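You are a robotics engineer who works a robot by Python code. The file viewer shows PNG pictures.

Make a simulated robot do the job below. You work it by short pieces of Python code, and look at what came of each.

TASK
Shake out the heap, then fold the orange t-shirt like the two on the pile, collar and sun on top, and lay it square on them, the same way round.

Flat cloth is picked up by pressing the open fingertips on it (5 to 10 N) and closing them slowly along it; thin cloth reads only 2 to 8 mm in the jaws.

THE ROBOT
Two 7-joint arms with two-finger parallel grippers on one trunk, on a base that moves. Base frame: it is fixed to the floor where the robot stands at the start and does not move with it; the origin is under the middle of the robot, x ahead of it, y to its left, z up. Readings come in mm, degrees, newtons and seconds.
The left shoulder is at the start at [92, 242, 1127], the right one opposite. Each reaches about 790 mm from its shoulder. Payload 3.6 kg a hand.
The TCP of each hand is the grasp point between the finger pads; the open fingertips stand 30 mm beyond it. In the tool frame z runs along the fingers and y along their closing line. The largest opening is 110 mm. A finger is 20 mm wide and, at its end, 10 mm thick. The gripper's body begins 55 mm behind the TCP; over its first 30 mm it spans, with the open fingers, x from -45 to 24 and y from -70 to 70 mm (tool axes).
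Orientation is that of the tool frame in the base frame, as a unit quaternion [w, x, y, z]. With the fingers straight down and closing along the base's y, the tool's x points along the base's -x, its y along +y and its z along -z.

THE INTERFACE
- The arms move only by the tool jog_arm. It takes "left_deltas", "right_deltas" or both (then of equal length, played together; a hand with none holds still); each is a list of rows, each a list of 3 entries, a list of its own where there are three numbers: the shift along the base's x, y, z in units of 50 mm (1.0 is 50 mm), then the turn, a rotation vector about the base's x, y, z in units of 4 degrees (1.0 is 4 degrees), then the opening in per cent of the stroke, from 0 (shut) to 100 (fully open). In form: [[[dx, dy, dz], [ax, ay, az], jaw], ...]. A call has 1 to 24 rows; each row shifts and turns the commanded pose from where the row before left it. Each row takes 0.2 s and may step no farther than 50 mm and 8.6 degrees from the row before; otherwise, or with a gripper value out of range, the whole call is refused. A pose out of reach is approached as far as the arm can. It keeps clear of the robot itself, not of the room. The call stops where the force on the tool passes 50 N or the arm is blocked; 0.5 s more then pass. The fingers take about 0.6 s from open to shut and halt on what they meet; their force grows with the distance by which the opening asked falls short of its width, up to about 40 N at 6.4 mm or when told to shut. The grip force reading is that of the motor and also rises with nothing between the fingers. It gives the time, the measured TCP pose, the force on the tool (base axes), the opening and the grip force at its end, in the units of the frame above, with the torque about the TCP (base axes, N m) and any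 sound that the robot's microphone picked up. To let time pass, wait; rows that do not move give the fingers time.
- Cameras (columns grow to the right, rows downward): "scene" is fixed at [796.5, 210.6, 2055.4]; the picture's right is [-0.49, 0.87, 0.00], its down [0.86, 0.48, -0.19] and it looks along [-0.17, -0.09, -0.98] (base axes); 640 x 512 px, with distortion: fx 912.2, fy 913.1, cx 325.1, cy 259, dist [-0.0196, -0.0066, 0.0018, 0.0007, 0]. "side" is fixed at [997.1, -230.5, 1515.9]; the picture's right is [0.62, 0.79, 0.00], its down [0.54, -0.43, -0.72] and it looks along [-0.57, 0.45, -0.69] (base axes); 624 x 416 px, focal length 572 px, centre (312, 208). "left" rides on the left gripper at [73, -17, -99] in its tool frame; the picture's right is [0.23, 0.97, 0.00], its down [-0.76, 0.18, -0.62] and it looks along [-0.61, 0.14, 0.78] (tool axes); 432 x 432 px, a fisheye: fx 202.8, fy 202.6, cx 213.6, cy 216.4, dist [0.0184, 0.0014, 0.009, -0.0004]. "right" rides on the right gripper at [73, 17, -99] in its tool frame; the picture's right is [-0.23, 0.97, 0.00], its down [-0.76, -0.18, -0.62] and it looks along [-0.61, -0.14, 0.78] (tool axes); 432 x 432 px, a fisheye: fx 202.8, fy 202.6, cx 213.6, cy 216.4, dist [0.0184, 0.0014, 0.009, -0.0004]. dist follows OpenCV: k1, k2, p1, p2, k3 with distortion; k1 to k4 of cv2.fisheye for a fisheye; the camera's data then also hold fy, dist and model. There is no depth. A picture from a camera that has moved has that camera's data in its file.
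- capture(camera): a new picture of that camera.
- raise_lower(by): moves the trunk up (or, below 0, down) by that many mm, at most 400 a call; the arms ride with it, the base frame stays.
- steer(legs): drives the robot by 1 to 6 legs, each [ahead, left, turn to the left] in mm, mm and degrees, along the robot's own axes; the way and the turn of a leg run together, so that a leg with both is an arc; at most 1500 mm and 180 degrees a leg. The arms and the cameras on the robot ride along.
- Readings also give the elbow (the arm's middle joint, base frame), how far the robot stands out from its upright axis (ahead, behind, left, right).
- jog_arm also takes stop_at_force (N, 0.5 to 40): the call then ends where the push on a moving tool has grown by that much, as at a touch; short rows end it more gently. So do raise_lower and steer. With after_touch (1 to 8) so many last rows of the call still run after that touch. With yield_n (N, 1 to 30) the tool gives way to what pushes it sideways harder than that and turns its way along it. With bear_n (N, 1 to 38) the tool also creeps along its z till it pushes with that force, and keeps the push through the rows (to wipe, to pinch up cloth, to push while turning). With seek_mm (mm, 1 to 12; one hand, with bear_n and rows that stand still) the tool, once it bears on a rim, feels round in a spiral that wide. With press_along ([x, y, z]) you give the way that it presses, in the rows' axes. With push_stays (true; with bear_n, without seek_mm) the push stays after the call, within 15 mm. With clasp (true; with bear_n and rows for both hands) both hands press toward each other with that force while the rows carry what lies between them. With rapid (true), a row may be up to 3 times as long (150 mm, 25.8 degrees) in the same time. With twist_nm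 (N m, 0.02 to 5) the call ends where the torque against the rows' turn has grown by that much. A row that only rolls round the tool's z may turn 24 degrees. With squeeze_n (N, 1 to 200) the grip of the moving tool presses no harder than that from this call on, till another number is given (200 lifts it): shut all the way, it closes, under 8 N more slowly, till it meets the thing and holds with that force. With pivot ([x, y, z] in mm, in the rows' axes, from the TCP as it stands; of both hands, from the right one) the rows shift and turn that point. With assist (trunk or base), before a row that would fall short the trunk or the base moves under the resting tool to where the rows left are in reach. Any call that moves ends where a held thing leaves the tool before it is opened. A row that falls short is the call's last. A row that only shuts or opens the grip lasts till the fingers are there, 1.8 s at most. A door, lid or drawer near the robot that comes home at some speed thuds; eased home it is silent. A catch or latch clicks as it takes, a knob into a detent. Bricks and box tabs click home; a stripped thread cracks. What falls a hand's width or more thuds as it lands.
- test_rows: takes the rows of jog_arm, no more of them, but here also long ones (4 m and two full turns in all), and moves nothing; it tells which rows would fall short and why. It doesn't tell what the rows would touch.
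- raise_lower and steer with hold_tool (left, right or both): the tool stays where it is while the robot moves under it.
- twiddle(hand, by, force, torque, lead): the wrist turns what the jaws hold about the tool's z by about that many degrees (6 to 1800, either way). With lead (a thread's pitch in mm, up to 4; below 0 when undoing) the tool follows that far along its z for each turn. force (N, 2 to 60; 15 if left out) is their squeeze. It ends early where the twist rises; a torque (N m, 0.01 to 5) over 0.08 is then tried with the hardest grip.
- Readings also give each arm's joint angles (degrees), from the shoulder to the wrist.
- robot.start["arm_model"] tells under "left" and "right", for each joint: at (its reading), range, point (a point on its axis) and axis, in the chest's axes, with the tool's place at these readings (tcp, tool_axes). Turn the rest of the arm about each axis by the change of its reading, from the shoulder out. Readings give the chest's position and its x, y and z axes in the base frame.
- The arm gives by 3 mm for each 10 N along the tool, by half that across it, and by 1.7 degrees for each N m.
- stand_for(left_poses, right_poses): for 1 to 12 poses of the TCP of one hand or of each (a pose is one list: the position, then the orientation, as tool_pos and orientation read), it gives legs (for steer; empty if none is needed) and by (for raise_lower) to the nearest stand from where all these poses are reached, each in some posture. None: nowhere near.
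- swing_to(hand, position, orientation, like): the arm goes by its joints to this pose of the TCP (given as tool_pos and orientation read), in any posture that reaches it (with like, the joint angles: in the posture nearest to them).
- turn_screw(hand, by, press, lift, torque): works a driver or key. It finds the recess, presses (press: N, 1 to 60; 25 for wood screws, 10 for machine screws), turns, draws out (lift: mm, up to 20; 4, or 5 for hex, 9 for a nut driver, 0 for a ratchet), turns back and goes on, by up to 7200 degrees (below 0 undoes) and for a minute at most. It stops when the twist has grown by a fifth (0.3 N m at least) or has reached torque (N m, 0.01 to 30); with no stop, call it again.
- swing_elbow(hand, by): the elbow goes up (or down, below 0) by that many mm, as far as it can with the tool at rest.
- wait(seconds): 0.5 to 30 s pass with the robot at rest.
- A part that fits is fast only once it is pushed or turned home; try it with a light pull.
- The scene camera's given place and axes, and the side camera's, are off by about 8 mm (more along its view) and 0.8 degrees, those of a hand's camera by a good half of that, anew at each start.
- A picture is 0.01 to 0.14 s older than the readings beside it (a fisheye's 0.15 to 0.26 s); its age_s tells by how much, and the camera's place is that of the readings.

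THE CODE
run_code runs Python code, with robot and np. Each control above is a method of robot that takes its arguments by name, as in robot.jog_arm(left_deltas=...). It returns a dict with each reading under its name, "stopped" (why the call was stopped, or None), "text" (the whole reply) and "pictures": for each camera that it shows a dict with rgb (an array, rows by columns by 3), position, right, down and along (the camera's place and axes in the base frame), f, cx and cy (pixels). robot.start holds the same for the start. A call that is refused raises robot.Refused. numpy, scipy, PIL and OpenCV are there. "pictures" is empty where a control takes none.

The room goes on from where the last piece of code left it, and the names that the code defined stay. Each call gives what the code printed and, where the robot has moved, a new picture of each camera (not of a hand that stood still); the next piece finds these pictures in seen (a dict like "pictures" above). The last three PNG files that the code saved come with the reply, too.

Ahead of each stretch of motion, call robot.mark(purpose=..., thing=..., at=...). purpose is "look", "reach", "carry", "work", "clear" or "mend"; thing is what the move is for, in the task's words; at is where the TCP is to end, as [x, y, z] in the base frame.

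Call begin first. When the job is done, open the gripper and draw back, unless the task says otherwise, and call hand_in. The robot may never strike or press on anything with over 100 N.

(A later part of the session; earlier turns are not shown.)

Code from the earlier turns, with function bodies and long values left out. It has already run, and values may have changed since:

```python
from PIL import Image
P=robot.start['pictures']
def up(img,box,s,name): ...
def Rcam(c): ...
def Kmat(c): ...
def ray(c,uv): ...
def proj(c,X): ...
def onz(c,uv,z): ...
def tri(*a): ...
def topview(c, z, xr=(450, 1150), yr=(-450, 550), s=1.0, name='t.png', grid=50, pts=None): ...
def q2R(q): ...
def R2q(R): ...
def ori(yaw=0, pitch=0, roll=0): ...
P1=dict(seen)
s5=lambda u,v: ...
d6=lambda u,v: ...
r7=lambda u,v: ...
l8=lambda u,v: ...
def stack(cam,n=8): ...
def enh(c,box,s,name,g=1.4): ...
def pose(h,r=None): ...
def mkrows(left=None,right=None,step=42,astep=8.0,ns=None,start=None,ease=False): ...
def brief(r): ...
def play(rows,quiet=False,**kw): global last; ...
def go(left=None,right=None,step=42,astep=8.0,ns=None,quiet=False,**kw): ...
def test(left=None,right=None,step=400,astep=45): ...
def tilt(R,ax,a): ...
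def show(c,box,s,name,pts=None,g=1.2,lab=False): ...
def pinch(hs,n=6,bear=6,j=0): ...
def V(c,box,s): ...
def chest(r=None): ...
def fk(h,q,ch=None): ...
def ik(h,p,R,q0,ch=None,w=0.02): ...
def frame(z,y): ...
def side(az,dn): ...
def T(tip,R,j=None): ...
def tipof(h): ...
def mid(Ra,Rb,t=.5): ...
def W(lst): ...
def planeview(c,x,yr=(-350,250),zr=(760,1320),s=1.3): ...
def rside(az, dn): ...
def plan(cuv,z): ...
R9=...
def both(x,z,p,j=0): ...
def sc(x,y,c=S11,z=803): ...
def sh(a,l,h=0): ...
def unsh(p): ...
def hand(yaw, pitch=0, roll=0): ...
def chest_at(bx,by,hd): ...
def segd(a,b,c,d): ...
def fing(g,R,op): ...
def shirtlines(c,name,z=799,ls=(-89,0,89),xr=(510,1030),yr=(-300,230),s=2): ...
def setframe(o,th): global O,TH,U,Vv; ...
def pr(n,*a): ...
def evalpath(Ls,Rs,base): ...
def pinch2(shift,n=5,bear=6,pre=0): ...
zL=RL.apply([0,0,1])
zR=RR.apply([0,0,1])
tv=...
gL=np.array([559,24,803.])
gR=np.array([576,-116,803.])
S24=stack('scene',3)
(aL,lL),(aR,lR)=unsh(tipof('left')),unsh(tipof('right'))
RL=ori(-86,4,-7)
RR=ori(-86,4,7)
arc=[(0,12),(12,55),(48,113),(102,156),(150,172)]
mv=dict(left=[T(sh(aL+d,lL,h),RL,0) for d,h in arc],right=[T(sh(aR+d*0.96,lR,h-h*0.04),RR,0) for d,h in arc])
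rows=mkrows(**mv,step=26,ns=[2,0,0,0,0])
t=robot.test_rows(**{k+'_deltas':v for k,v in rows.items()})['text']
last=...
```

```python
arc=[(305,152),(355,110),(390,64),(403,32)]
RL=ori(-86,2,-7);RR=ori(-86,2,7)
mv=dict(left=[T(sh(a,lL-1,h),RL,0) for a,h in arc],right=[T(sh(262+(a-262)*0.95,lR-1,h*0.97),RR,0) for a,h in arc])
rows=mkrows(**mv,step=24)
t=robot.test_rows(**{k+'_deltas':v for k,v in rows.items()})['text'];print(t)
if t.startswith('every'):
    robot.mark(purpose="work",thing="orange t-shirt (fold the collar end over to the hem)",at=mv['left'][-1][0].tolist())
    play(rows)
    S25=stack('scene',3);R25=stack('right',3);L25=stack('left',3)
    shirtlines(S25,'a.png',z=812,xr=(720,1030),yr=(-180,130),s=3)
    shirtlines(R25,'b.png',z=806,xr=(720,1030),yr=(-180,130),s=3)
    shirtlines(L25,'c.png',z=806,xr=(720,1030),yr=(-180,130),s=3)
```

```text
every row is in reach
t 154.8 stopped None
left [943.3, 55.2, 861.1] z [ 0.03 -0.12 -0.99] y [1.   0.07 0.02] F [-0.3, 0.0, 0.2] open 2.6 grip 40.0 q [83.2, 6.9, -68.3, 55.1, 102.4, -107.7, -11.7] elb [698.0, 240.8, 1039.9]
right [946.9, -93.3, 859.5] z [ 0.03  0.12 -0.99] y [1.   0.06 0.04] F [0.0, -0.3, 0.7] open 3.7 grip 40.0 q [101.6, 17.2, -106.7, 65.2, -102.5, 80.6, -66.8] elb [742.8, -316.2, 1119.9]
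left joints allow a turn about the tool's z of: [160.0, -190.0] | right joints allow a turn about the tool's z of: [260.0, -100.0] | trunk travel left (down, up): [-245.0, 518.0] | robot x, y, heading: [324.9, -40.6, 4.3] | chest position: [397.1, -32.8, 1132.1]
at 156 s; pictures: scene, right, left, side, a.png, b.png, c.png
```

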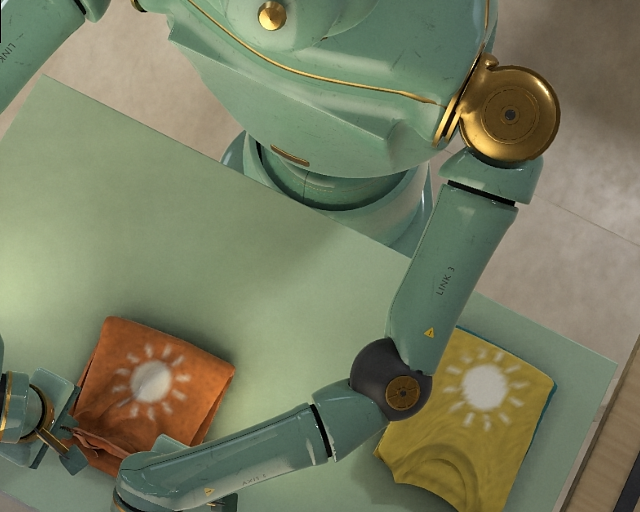

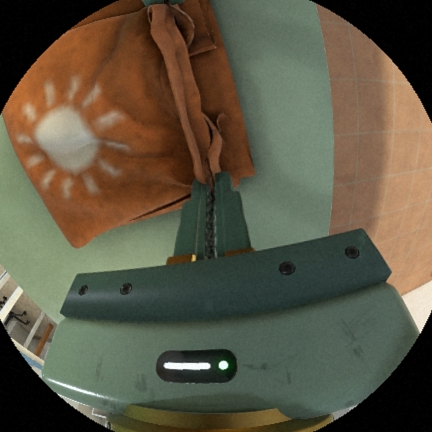

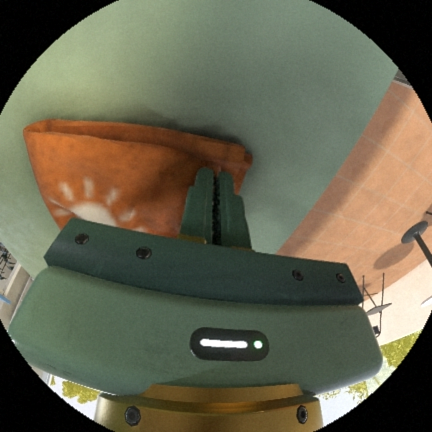

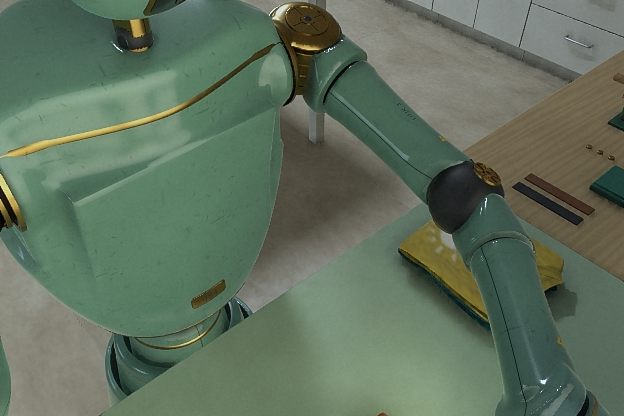

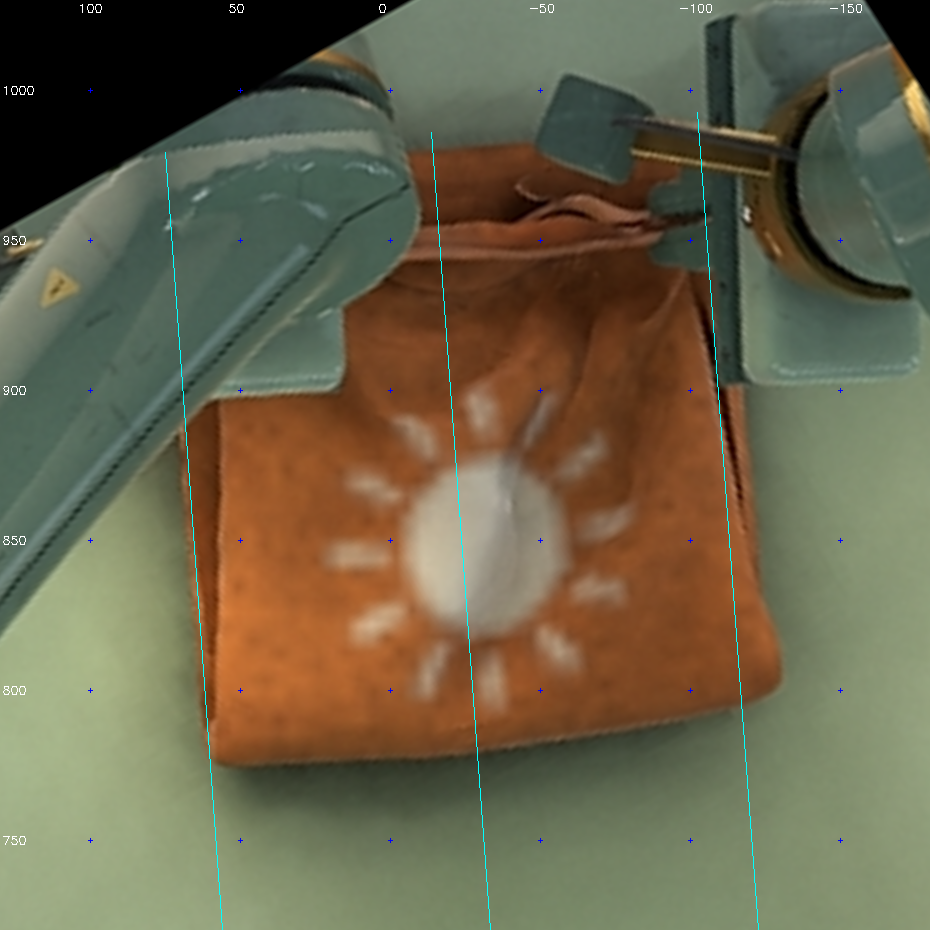

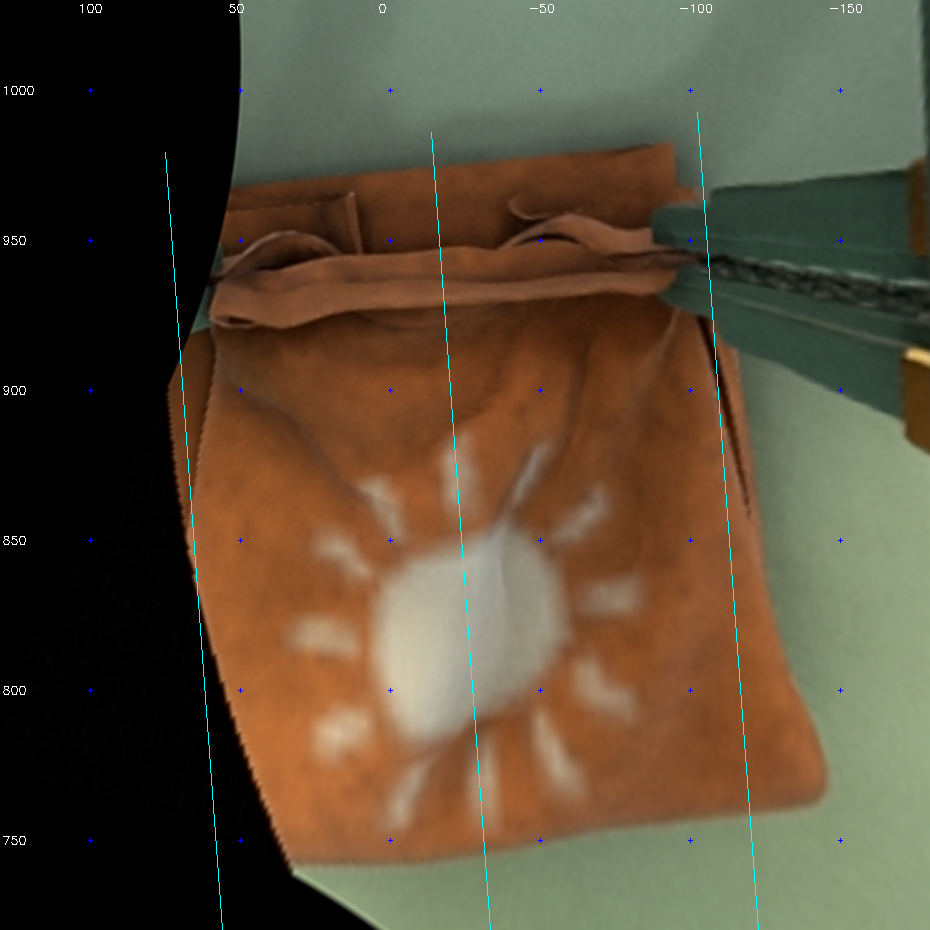

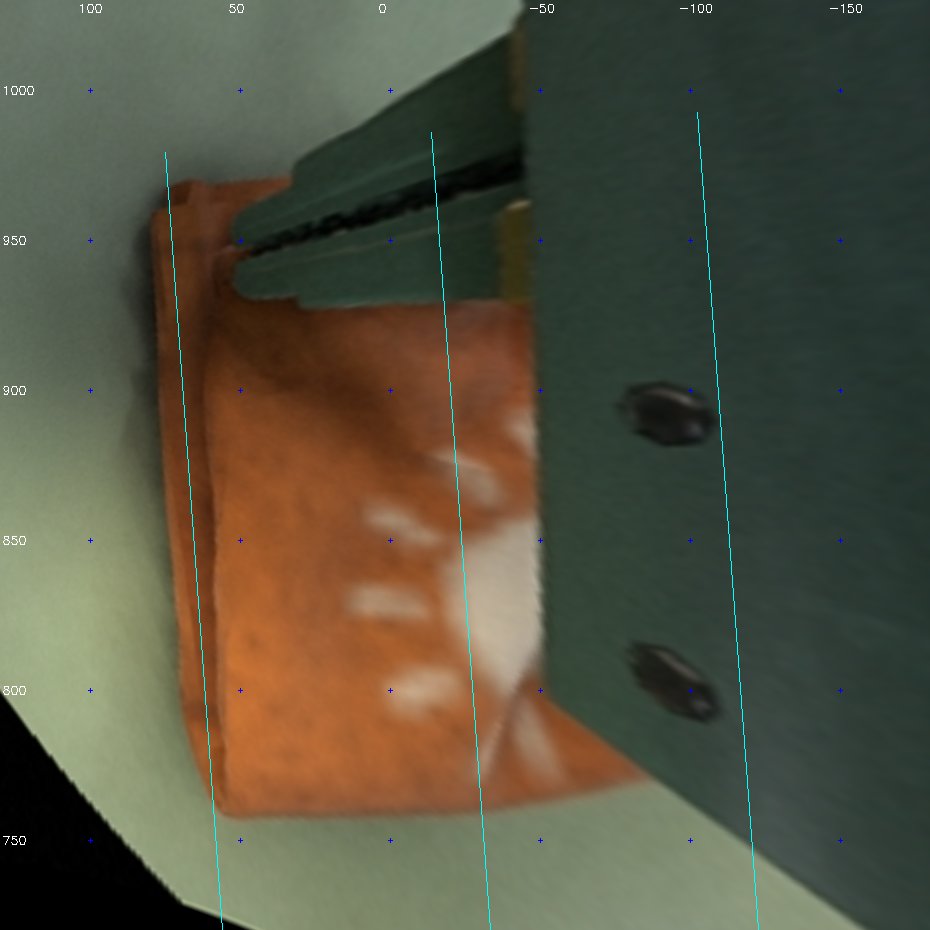

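```python
RL=ori(-86,-8,-6);RR=ori(-86,-8,6)
pL=sh(403,lL+2,19);pR=sh(393,lR+1,17)
yL=RL.apply([0,1,0]);yR=RR.apply([0,1,0]);print(pL,pR,yL)
mv=dict(left=[T(pL,RL,0),T(pL+21*yL,RL,42),T(pL+21*yL,RL,42)],right=[T(pR,RR,0),T(pR+24*yR,RR,48),T(pR+24*yR,RR,48)])
rows=mkrows(**mv,step=12,astep=4,ns=[0,4,1])
tv=dict(left=mv['left']+[T(pL+21*yL-[0,0,9],RL)],right=mv['right']+[T(pR+24*yR-[0,0,9],RR)])
t=robot.test_rows(**{k+'_deltas':v for k,v in mkrows(**tv).items()})['text'];print(t)
if t.startswith('every'):
    robot.mark(purpose="reach",thing="folded orange t-shirt (collar end with the hem)",at=mv['left'][-1][0].tolist())
    play(rows)
    S26=stack('scene',3);R26=stack('right',3);L26=stack('left',3)
    shirtlines(S26,'a.png',z=812,xr=(720,1030),yr=(-180,130),s=3)
    show(R26,(40,0,340,270),4,'b.png',g=1.5);show(L26,(100,100,320,250),5,'c.png',g=1.5)
```

```text
[943.75444142  53.82566409 818.        ] [944.12253009 -87.72752207 816.        ] [ 0.98785583  0.05486223 -0.14536507]
left hand would fall short: row 3 (row 3: the arm is stretched; short by 15.0 mm and 0.0 degrees; the last pose is in reach with the trunk moved by -150.0 mm; with assist the robot looks for a place from which the rows are in reach)
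at 158 s; pictures: scene, side
```

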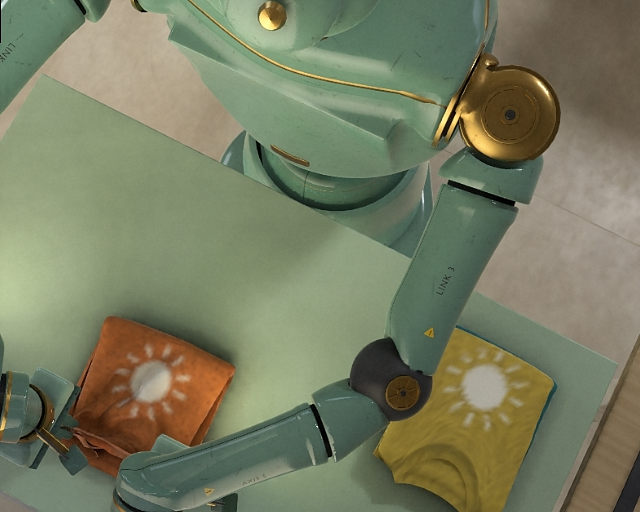

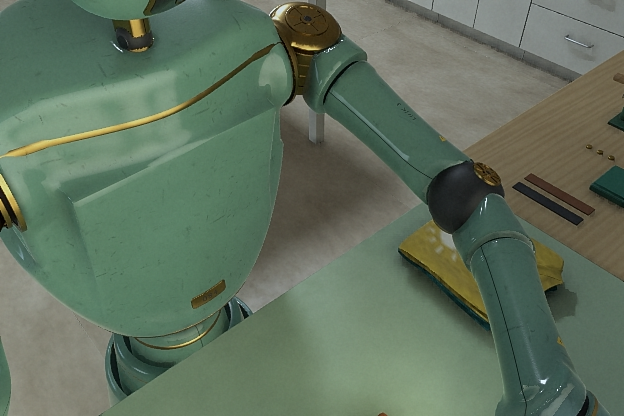

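```python
robot.mark(purpose="reach",thing="folded orange t-shirt (collar end with the hem)",at=mv['left'][-1][0].tolist())
r=robot.steer(legs=[[24,0,0]],hold_tool='both'); last={**last,**r}; brief(r)
rows=mkrows(**mv,step=12,astep=4,ns=[0,4,1])
t=robot.test_rows(**{k+'_deltas':v for k,v in mkrows(**tv).items()})['text'];print(t)
if t.startswith('every'):
    play(rows)
    S26=stack('scene',3);R26=stack('right',3);L26=stack('left',3)
    shirtlines(S26,'a.png',z=812,xr=(720,1030),yr=(-180,130),s=3)
    show(R26,(40,0,340,270),4,'b.png',g=1.5);show(L26,(100,100,320,250),5,'c.png',g=1.5)
```

```text
t 159.3 stopped None
left [941.9, 54.7, 861.2] z [ 0.04 -0.12 -0.99] y [1.   0.07 0.03] F [-0.4, -0.3, 0.1] open 2.6 grip 40.4 q [81.6, 10.9, -69.5, 65.6, 103.7, -109.3, -4.8] elb [715.0, 265.1, 1032.1]
right [945.4, -93.2, 859.8] z [ 0.03  0.12 -0.99] y [1.   0.06 0.04] F [0.2, -0.4, 0.8] open 3.7 grip 40.1 q [102.5, 20.7, -107.1, 74.5, -104.6, 79.3, -60.3] elb [762.9, -334.0, 1124.9]
trunk travel left (down, up): [-245.0, 518.0] | robot x, y, heading: [349.3, -37.1, 3.9] | chest position: [419.6, -31.0, 1132.3]
every row is in reach
t 161.5 stopped None
left [969.1, 58.3, 843.8] z [-0.14 -0.1  -0.98] y [ 0.99  0.05 -0.15] F [-0.3, -0.3, 0.3] open 46.2 grip 0.1 q [86.6, -4.9, -67.5, 27.2, 107.8, -112.3, -24.0] elb [725.9, 179.0, 1060.0]
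right [972.3, -88.5, 841.5] z [-0.14  0.11 -0.98] y [ 0.99  0.09 -0.13] F [-0.2, -0.4, 0.3] open 52.5 grip 0.1 q [98.4, 8.7, -108.3, 46.2, -96.0, 91.5, -83.7] elb [768.1, -269.0, 1102.0]
left joints allow a turn about the tool's z of: [150.0, -200.0] | right joints allow a turn about the tool's z of: [260.0, -80.0] | trunk travel left (down, up): [-245.0, 518.0] | robot x, y, heading: [349.3, -37.1, 3.9] | chest position: [420.1, -31.0, 1132.3]
at 162 s; pictures: scene, right, left, side, a.png, b.png, c.png
```

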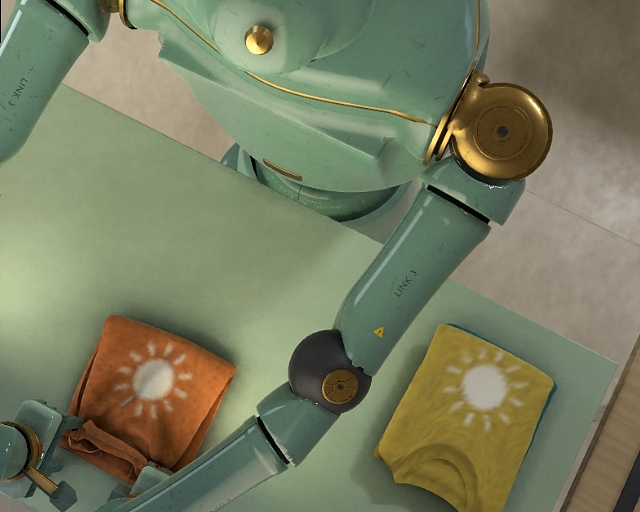

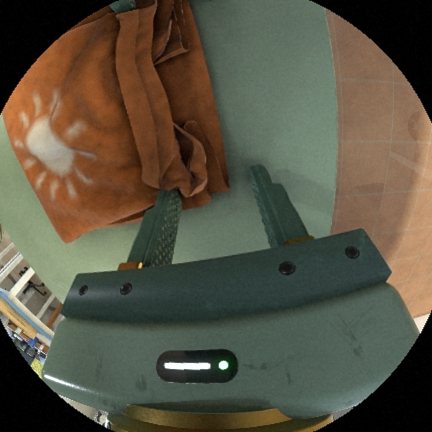

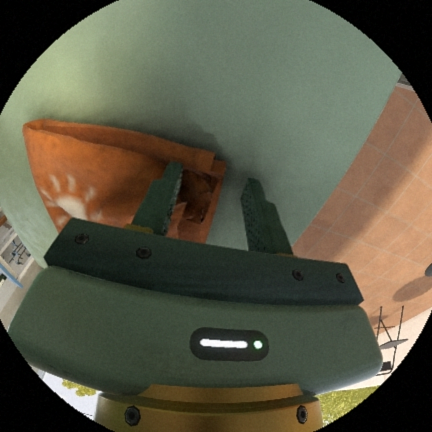

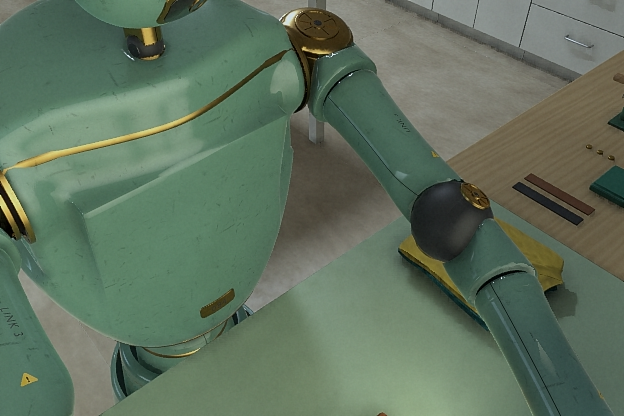

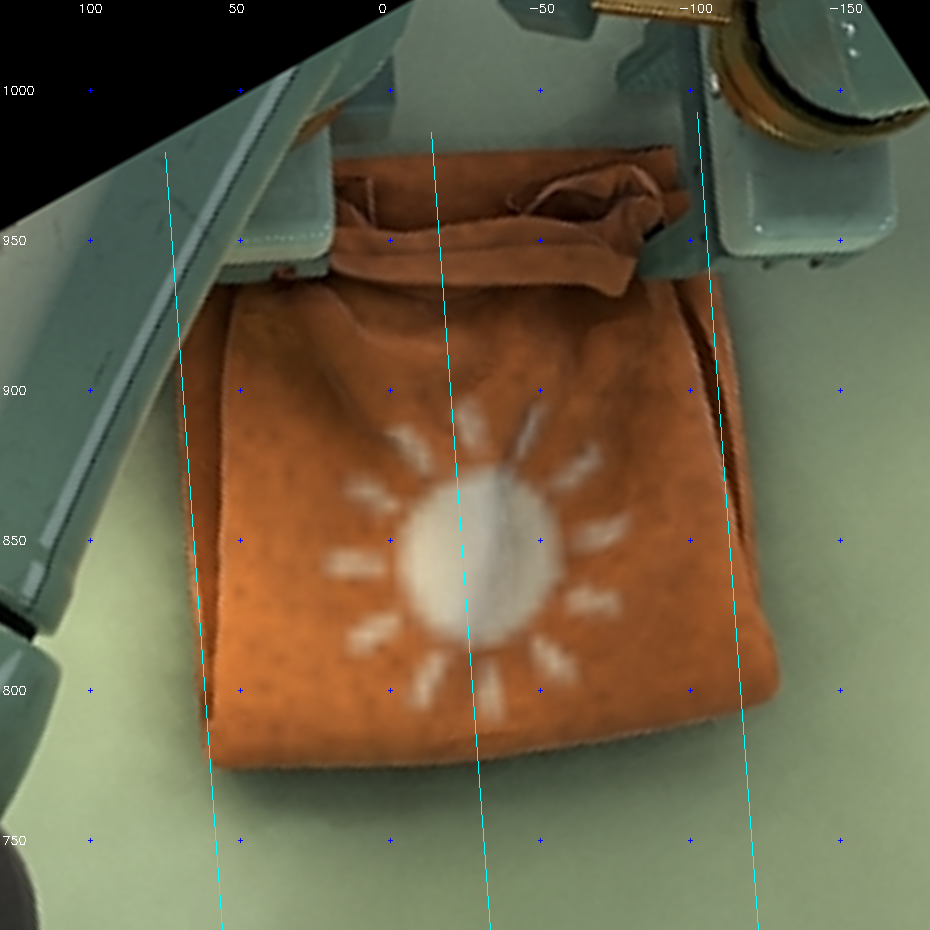

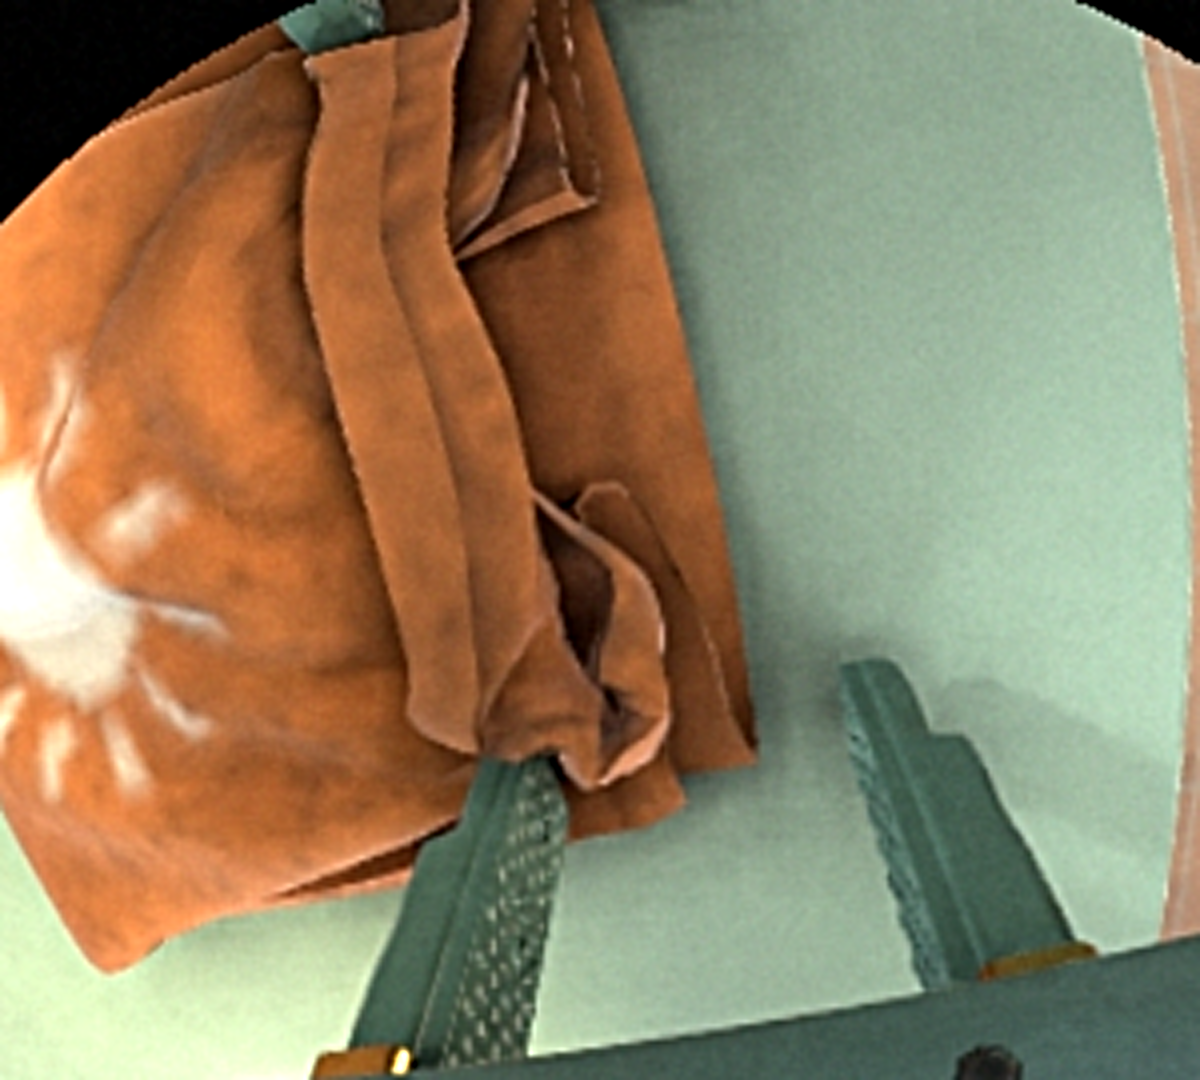

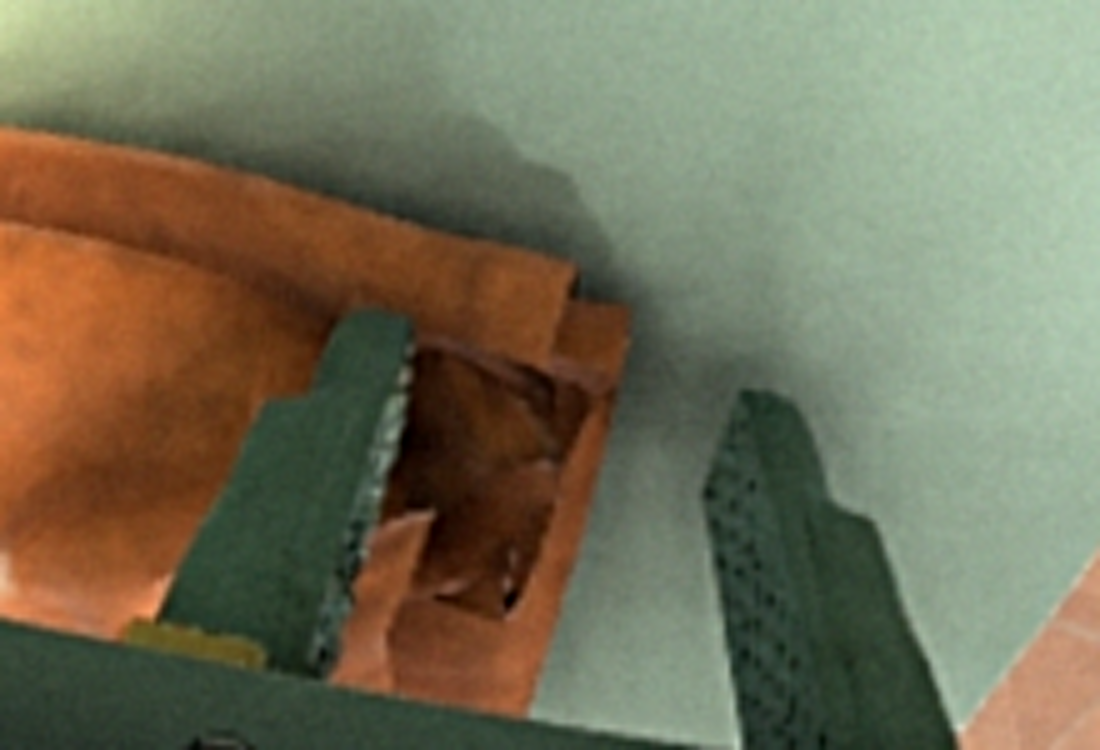

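```python
zL=RL.apply([0,0,1]);zR=RR.apply([0,0,1])
tl,tr=tipof('left'),tipof('right')
r=go(left=[T(tl+[0,0,-16],RL,42)],right=[T(tr+[0,0,-16],RR,48)],step=4,stop_at_force=3)
print(tipof('left'),tipof('right'))
r=pinch2({'left':-17*yL,'right':-21*yR},pre=4,n=7,bear=7)
r=play({h:[[[0,0,0],[0,0,0],0.]] for h in ('left','right')})
print(tipof('left'),tipof('right'))
S27=stack('scene',3);R27=stack('right',3);L27=stack('left',3)
shirtlines(S27,'a.png',z=812,xr=(720,1030),yr=(-180,130),s=3)
show(R27,(40,0,340,270),4,'b.png',g=1.5);show(L27,(100,100,320,250),5,'c.png',g=1.5)
```

```text
t 163.1 stopped stopped in row 4 (left hand): the force on the tool changed by as much as was asked; the commanded pose now lies on the row's line, as far along as the tool got
left [968.8, 58.1, 836.8] z [-0.14 -0.1  -0.98] y [ 0.99  0.05 -0.15] F [-0.3, 0.0, 0.9] open 46.2 grip 0.0 q [86.2, -5.7, -67.4, 25.3, 106.7, -111.0, -25.7] elb [724.9, 174.9, 1058.0]
right [971.9, -88.7, 833.2] z [-0.14  0.1  -0.99] y [ 0.99  0.08 -0.13] F [0.0, 0.0, 0.9] open 52.5 grip 0.1 q [97.5, 8.2, -108.6, 45.4, -96.3, 90.8, -83.6] elb [768.1, -265.9, 1097.2]
left joints allow a turn about the tool's z of: [140.0, -200.0] | right joints allow a turn about the tool's z of: [260.0, -80.0] | trunk travel left (down, up): [-245.0, 518.0] | robot x, y, heading: [349.3, -37.1, 3.9] | chest position: [419.7, -31.0, 1132.2] | stopped in row 4 (left hand): the force on the tool changed by as much as was asked; the commanded pose now lies on the row's line, as far along as the tool got
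[964.53987009  55.04912915 807.26115303] [967.72523029 -85.72986692 803.64074413]
t 165.8 stopped None
left [951.8, 55.9, 837.1] z [-0.13 -0.11 -0.99] y [ 0.99  0.06 -0.14] F [1.6, -0.3, 6.3] open 4.4 grip 39.1 q [82.9, 1.4, -67.9, 42.4, 108.5, -113.6, -15.2] elb [721.9, 213.0, 1039.1]
right [951.0, -89.9, 832.0] z [-0.14  0.11 -0.99] y [ 0.99  0.09 -0.13] F [1.8, -0.2, 5.2] open 4.4 grip 24.7 q [98.4, 13.0, -108.1, 56.8, -97.5, 87.6, -76.3] elb [766.9, -291.9, 1101.9]
left joints allow a turn about the tool's z of: [150.0, -190.0] | right joints allow a turn about the tool's z of: [250.0, -90.0] | trunk travel left (down, up): [-245.0, 518.0] | robot x, y, heading: [349.3, -37.1, 3.9] | chest position: [419.4, -31.0, 1132.3]
t 166.1 stopped None
left [951.8, 56.0, 837.1] z [-0.13 -0.11 -0.99] y [ 0.99  0.06 -0.14] F [1.6, -0.4, 6.5] open 4.4 grip 39.8 q [82.9, 1.4, -67.9, 42.3, 108.5, -113.7, -15.2] elb [721.9, 213.0, 1039.1]
right [951.1, -90.0, 832.0] z [-0.14  0.11 -0.99] y [ 0.99  0.09 -0.13] F [2.0, 0.1, 5.1] open 4.4 grip 25.4 q [98.4, 13.0, -108.1, 56.7, -97.4, 87.7, -76.3] elb [766.9, -291.9, 1101.9]
left joints allow a turn about the tool's z of: [150.0, -190.0] | right joints allow a turn about the tool's z of: [250.0, -90.0] | trunk travel left (down, up): [-245.0, 518.0] | robot x, y, heading: [349.3, -37.1, 3.9] | chest position: [419.5, -31.0, 1132.3]
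[947.76365739  52.82199974 807.54313527] [947.03488398 -86.82092394 802.4471946 ]
at 166 s; pictures: scene, right, left, side, a.png, b.png, c.png
```

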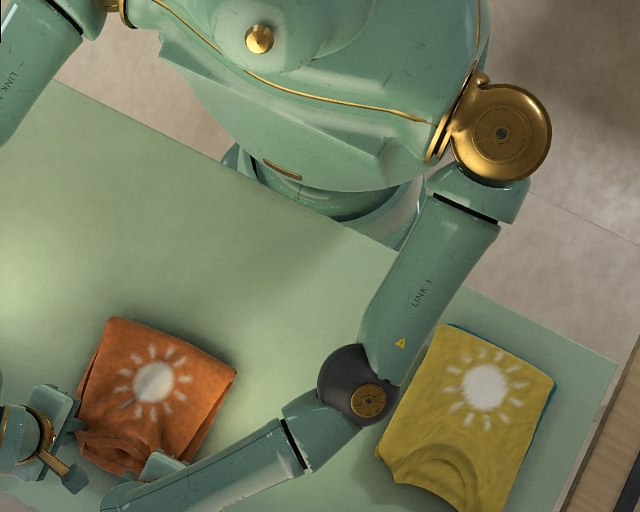

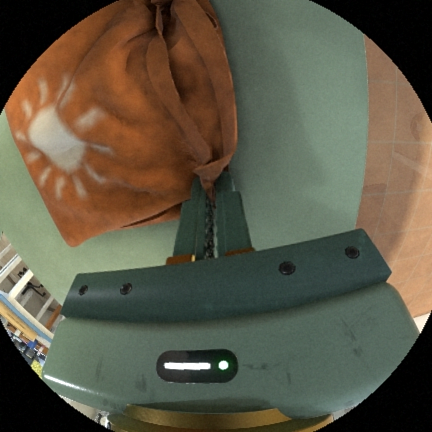

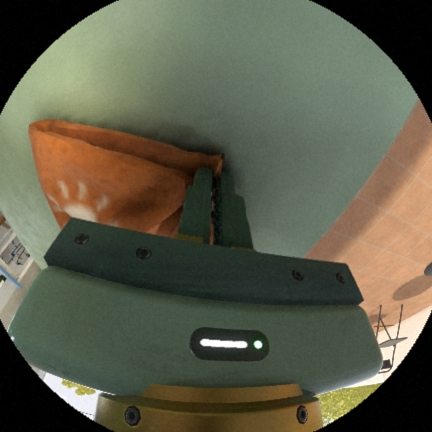

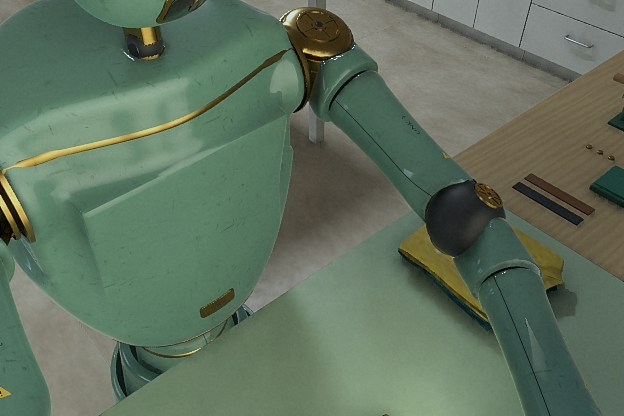

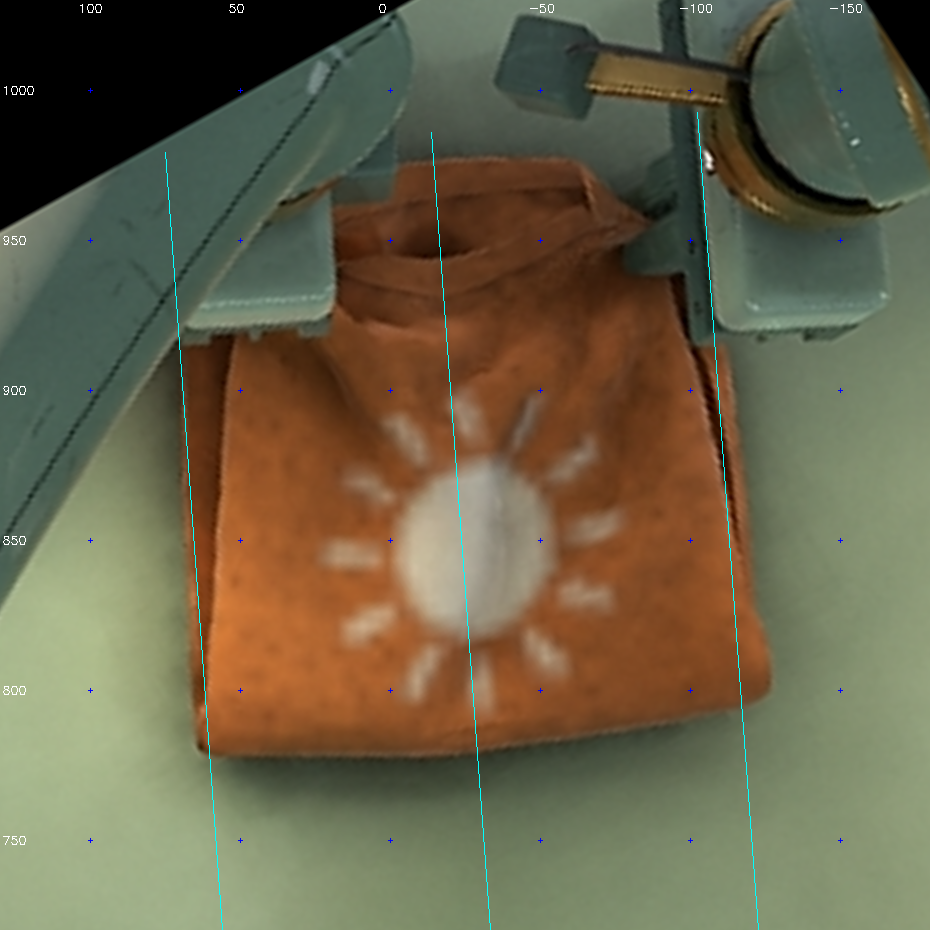

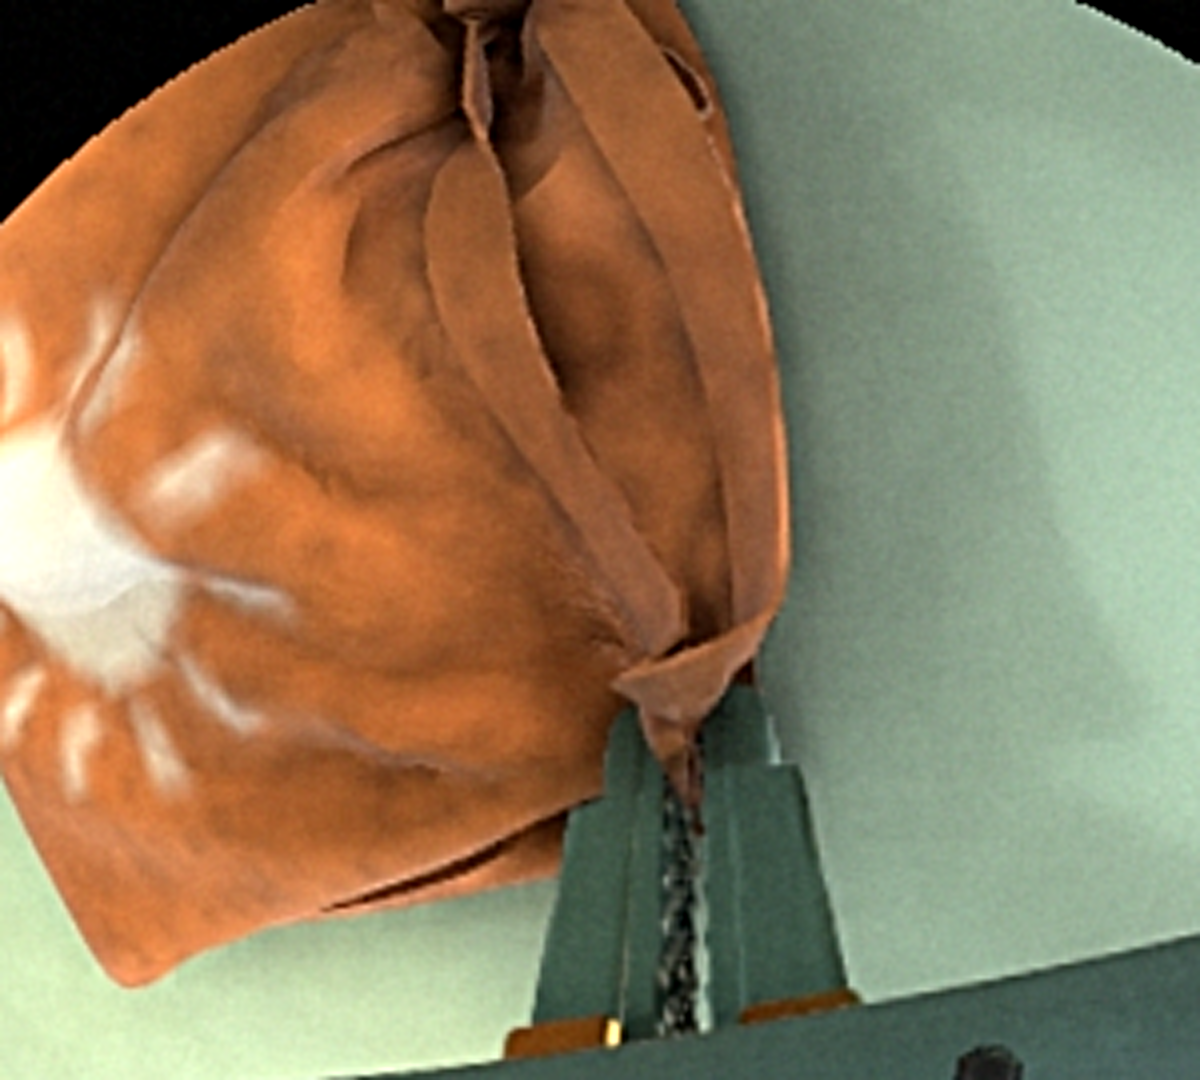

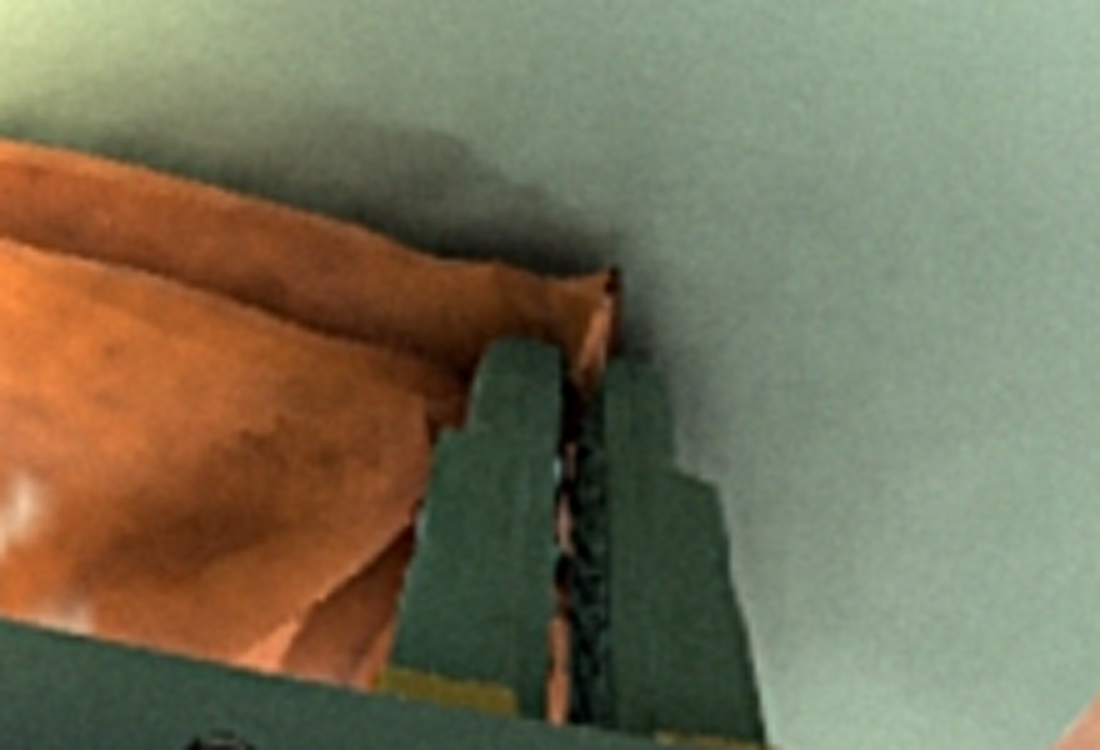

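```python
print('leg feet',onz(P['left'],[(237,132),(262,130),(107,118)],0).round())
print('bench corner',tri((P['side'],(437,168)),(P['left'],(309,182))))
print('press base/top',onz(P1['left'],[(375,210),(340,255),(430,205)],800).round())
print('lever',tri((P1['left'],(420,305)),(R9,(108,124))))
Ls=[T((600,432,1020),ori(-87,0,-6)),T((690,436,950),ori(-87,0,-6)),T((749,439,840),ori(-87,-5,-6))]
Rs=[T((600,292,1020),ori(-87,0,6)),T((690,296,950),ori(-87,0,6)),T((744,299,840),ori(-87,-5,6))]
for base in [(240,250,4),(220,280,4),(220,320,4)]:
    print(base);evalpath(Ls,Rs,base)
    ch=chest_at(*base);print('  left elbow',ik('left',Ls[0][0],Ls[0][1],np.array(last['left_joint angles']),ch)[2],ik('left',Ls[2][0],Ls[2][1],np.array(last['left_joint angles']),ch)[2])
```

```text
leg feet [[ 548.  471.    0.]
 [ 496.  609.    0.]
 [ 594. -314.    0.]]
bench corner (array([435.2, 540.4, 757.6]), [0.9, 0.9])
press base/top [[ 662.  734.  800.]
 [ 853.  736.  800.]
 [ 569. 1008.  800.]]
lever (array([ 693.5,  699.9, 1086.7]), [0.4, 0.4])
(240, 250, 4)
   [([125, 49, -92, 129, 146, -105, 22], 0.0), ([123, 15, -89, 114, -100, 98, -20], 0.0)] gap 146
   [([108, 43, -90, 112, 131, -105, 11], 0.0), ([114, 15, -97, 100, -106, 93, -33], 0.0)] gap 147
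   [([88, 34, -84, 91, 120, -106, -2], 0.0), ([100, 10, -100, 80, -110, 89, -46], 0.0)] gap 141
  left elbow [ 506.  728. 1217.] [ 567.  670. 1069.]
(220, 280, 4)
   [([122, 42, -91, 124, 144, -104, 24], 0.0), ([122, 21, -90, 116, -100, 99, -25], 0.0)] gap 146
   [([107, 37, -89, 106, 131, -105, 12], 0.0), ([114, 20, -98, 100, -107, 94, -38], 0.0)] gap 153
   [([88, 28, -82, 84, 120, -107, -2], 0.0), ([100, 14, -100, 80, -109, 90, -51], 0.0)] gap 144
  left elbow [ 514.  731. 1218.] [ 565.  668. 1064.]
(220, 320, 4)
   [([121, 34, -89, 121, 143, -103, 29], 0.0), ([122, 29, -90, 121, -101, 101, -28], 0.0)] gap 145
   [([106, 30, -89, 104, 130, -105, 16], 0.0), ([114, 27, -98, 105, -108, 95, -40], 0.0)] gap 150
   [([88, 22, -82, 81, 119, -107, 1], 0.0), ([100, 21, -100, 85, -110, 90, -53], 0.0)] gap 146
  left elbow [ 539.  737. 1221.] [ 577.  679. 1062.]
at 166 s; pictures: none, as the robot has not moved
```

```python
show(P1['left'],(320,150,432,340),5,'a.png');show(R9,(70,100,180,215),8,'b.png');show(P['left'],(310,190,432,340),6,'c.png')
```

```text
at 166 s; pictures: a.png, b.png, c.png
```

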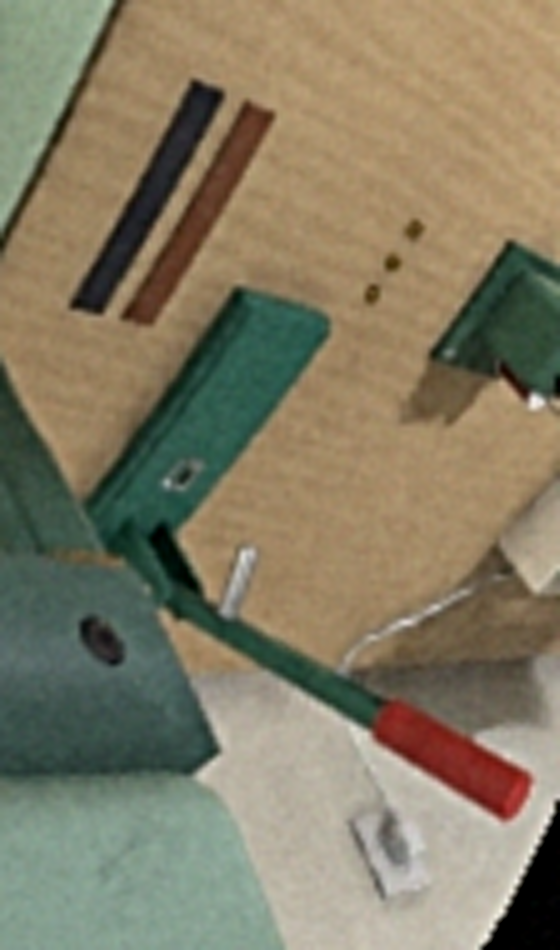

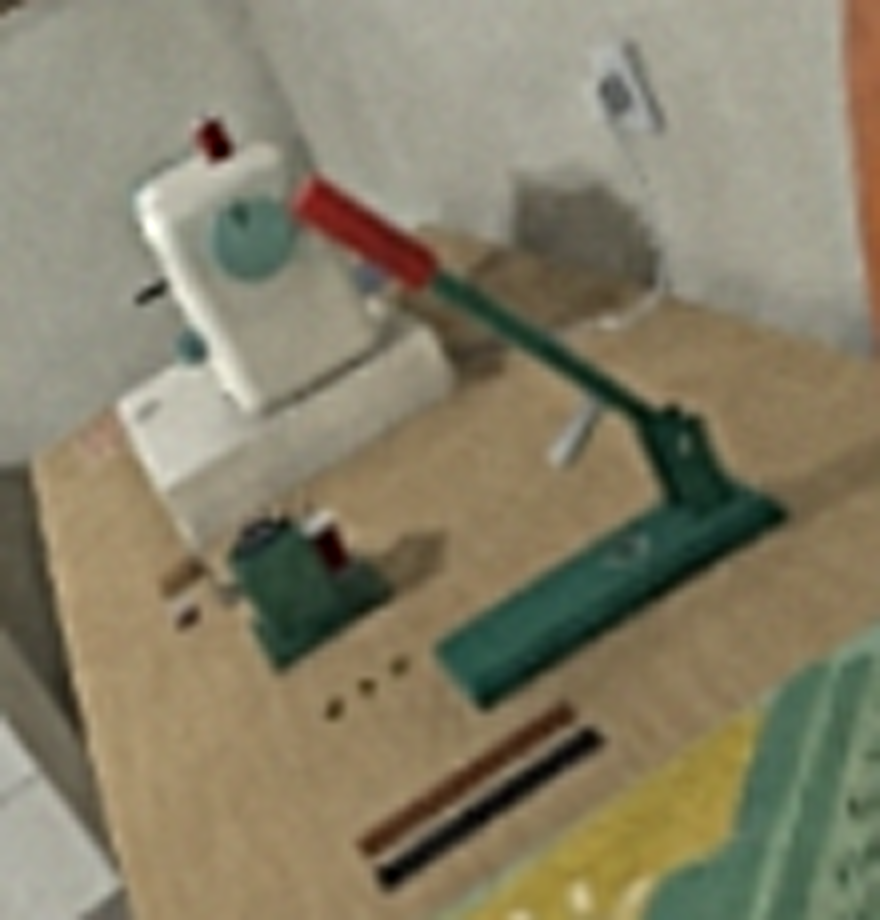

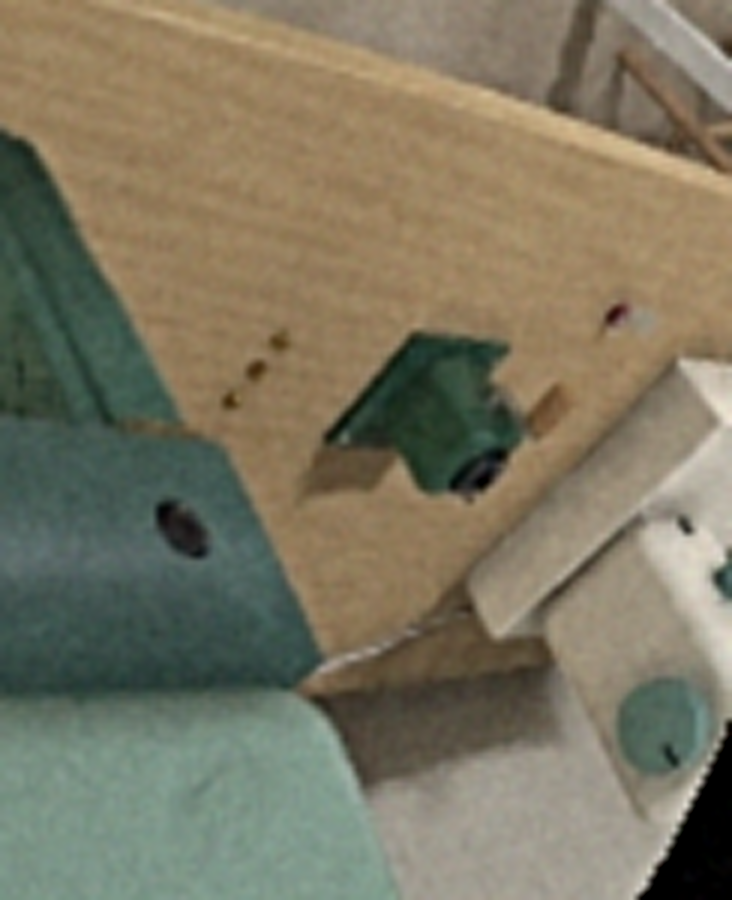

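```python
a_=V(P1['left'],(320,150),5);b_=V(R9,(70,100),8)
LE,e=tri(a_(518,795),b_(305,195));LH,e2=tri(a_(185,605),b_(665,420));print(LE,e,LH,e2)
for base in [(240,200,4),(240,150,15),(240,150,25),(230,200,15),(230,200,25),(260,120,25)]:
    print(base);evalpath(Ls,Rs,base)
    ch=chest_at(*base)
    for w in Ls:
        q,e,el=ik('left',w[0],w[1],np.array(last['left_joint angles']),ch);p,_,pts=fk('left',q,ch)
        print('    elbow',el,'lever gap',round(min(segd(pts[1],pts[3],LE,LH),segd(pts[3],pts[5],LE,LH))))
```

```text
[ 692.8  703.5 1091.8] [4.0, 4.0] [826.2 741.5 875.7] [8.1, 8.1]
(240, 200, 4)
   [([126, 58, -94, 130, 148, -108, 16], 0.0), ([123, 6, -90, 106, -99, 97, -20], 0.0)] gap 145
   [([108, 51, -90, 113, 132, -106, 5], 0.0), ([114, 6, -97, 91, -105, 93, -33], 0.0)] gap 147
   [([88, 41, -83, 91, 121, -106, -8], 0.0), ([99, 1, -99, 70, -110, 90, -48], 0.0)] gap 147
    elbow [ 467.  710. 1205.] lever gap 234
    elbow [ 513.  687. 1153.] lever gap 167
    elbow [ 547.  648. 1072.] lever gap 138
(240, 150, 15)
   [([122, 49, -93, 118, 146, -109, 3], 0.0), ([123, 10, -91, 107, -101, 98, -12], 0.0)] gap 148
   [([106, 39, -88, 100, 133, -109, -6], 0.0), ([114, 12, -98, 95, -107, 93, -25], 0.0)] gap 144
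   [([88, 26, -81, 75, 121, -111, -19], 0.0), ([99, 10, -100, 77, -110, 88, -38], 0.0)] gap 144
    elbow [ 411.  672. 1208.] lever gap 267
    elbow [ 468.  644. 1148.] lever gap 203
    elbow [ 509.  591. 1065.] lever gap 188
(240, 150, 25)
   [([118, 34, -90, 108, 145, -109, -2], 0.0), ([123, 23, -91, 117, -102, 99, -5], 0.0)] gap 147
   [([104, 22, -86, 87, 133, -112, -11], 0.0), ([115, 27, -98, 107, -109, 94, -17], 0.0)] gap 143
   [([88, 7, -78, 56, 118, -114, -27], 0.0), ([100, 26, -100, 91, -112, 87, -30], 0.0)] gap 146
    elbow [ 393.  655. 1209.] lever gap 277
    elbow [ 450.  618. 1141.] lever gap 218
    elbow [ 491.  546. 1062.] lever gap 211
(230, 200, 15)
   [([121, 40, -91, 117, 145, -107, 9], 0.0), ([123, 20, -90, 115, -101, 99, -13], 0.0)] gap 144
   [([105, 32, -88, 98, 132, -108, -1], 0.0), ([114, 21, -98, 102, -108, 94, -26], 0.0)] gap 148
   [([88, 19, -81, 72, 120, -111, -15], 0.0), ([100, 19, -100, 85, -110, 88, -39], 0.0)] gap 144
    elbow [ 440.  695. 1213.] lever gap 254
    elbow [ 487.  665. 1148.] lever gap 184
    elbow [ 519.  609. 1062.] lever gap 175
(230, 200, 25)
   [([117, 26, -88, 106, 144, -108, 4], 0.0), ([123, 32, -90, 125, -103, 101, -7], 0.0)] gap 144
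   [([103, 15, -85, 84, 132, -112, -6], 0.0), ([114, 36, -98, 114, -111, 96, -20], 0.0)] gap 147
   [([88, 0, -79, 52, 117, -113, -24], 0.0), ([99, 35, -100, 98, -114, 87, -32], 0.0)] gap 148
    elbow [ 417.  677. 1209.] lever gap 264
    elbow [ 464.  638. 1140.] lever gap 203
    elbow [ 496.  561. 1063.] lever gap 204
(260, 120, 25)
   [([120, 40, -92, 112, 146, -109, -5], 0.0), ([123, 16, -91, 113, -102, 98, -1], 0.0)] gap 143
   [([104, 29, -87, 91, 133, -111, -13], 0.0), ([115, 21, -98, 104, -108, 93, -14], 0.0)] gap 153
   [([88, 14, -79, 63, 120, -114, -27], 0.0), ([100, 21, -101, 89, -112, 86, -26], 0.0)] gap 152
    elbow [ 383.  644. 1209.] lever gap 285
    elbow [ 446.  612. 1145.] lever gap 215
    elbow [ 492.  549. 1062.] lever gap 209
at 166 s; pictures: none, as the robot has not moved
```

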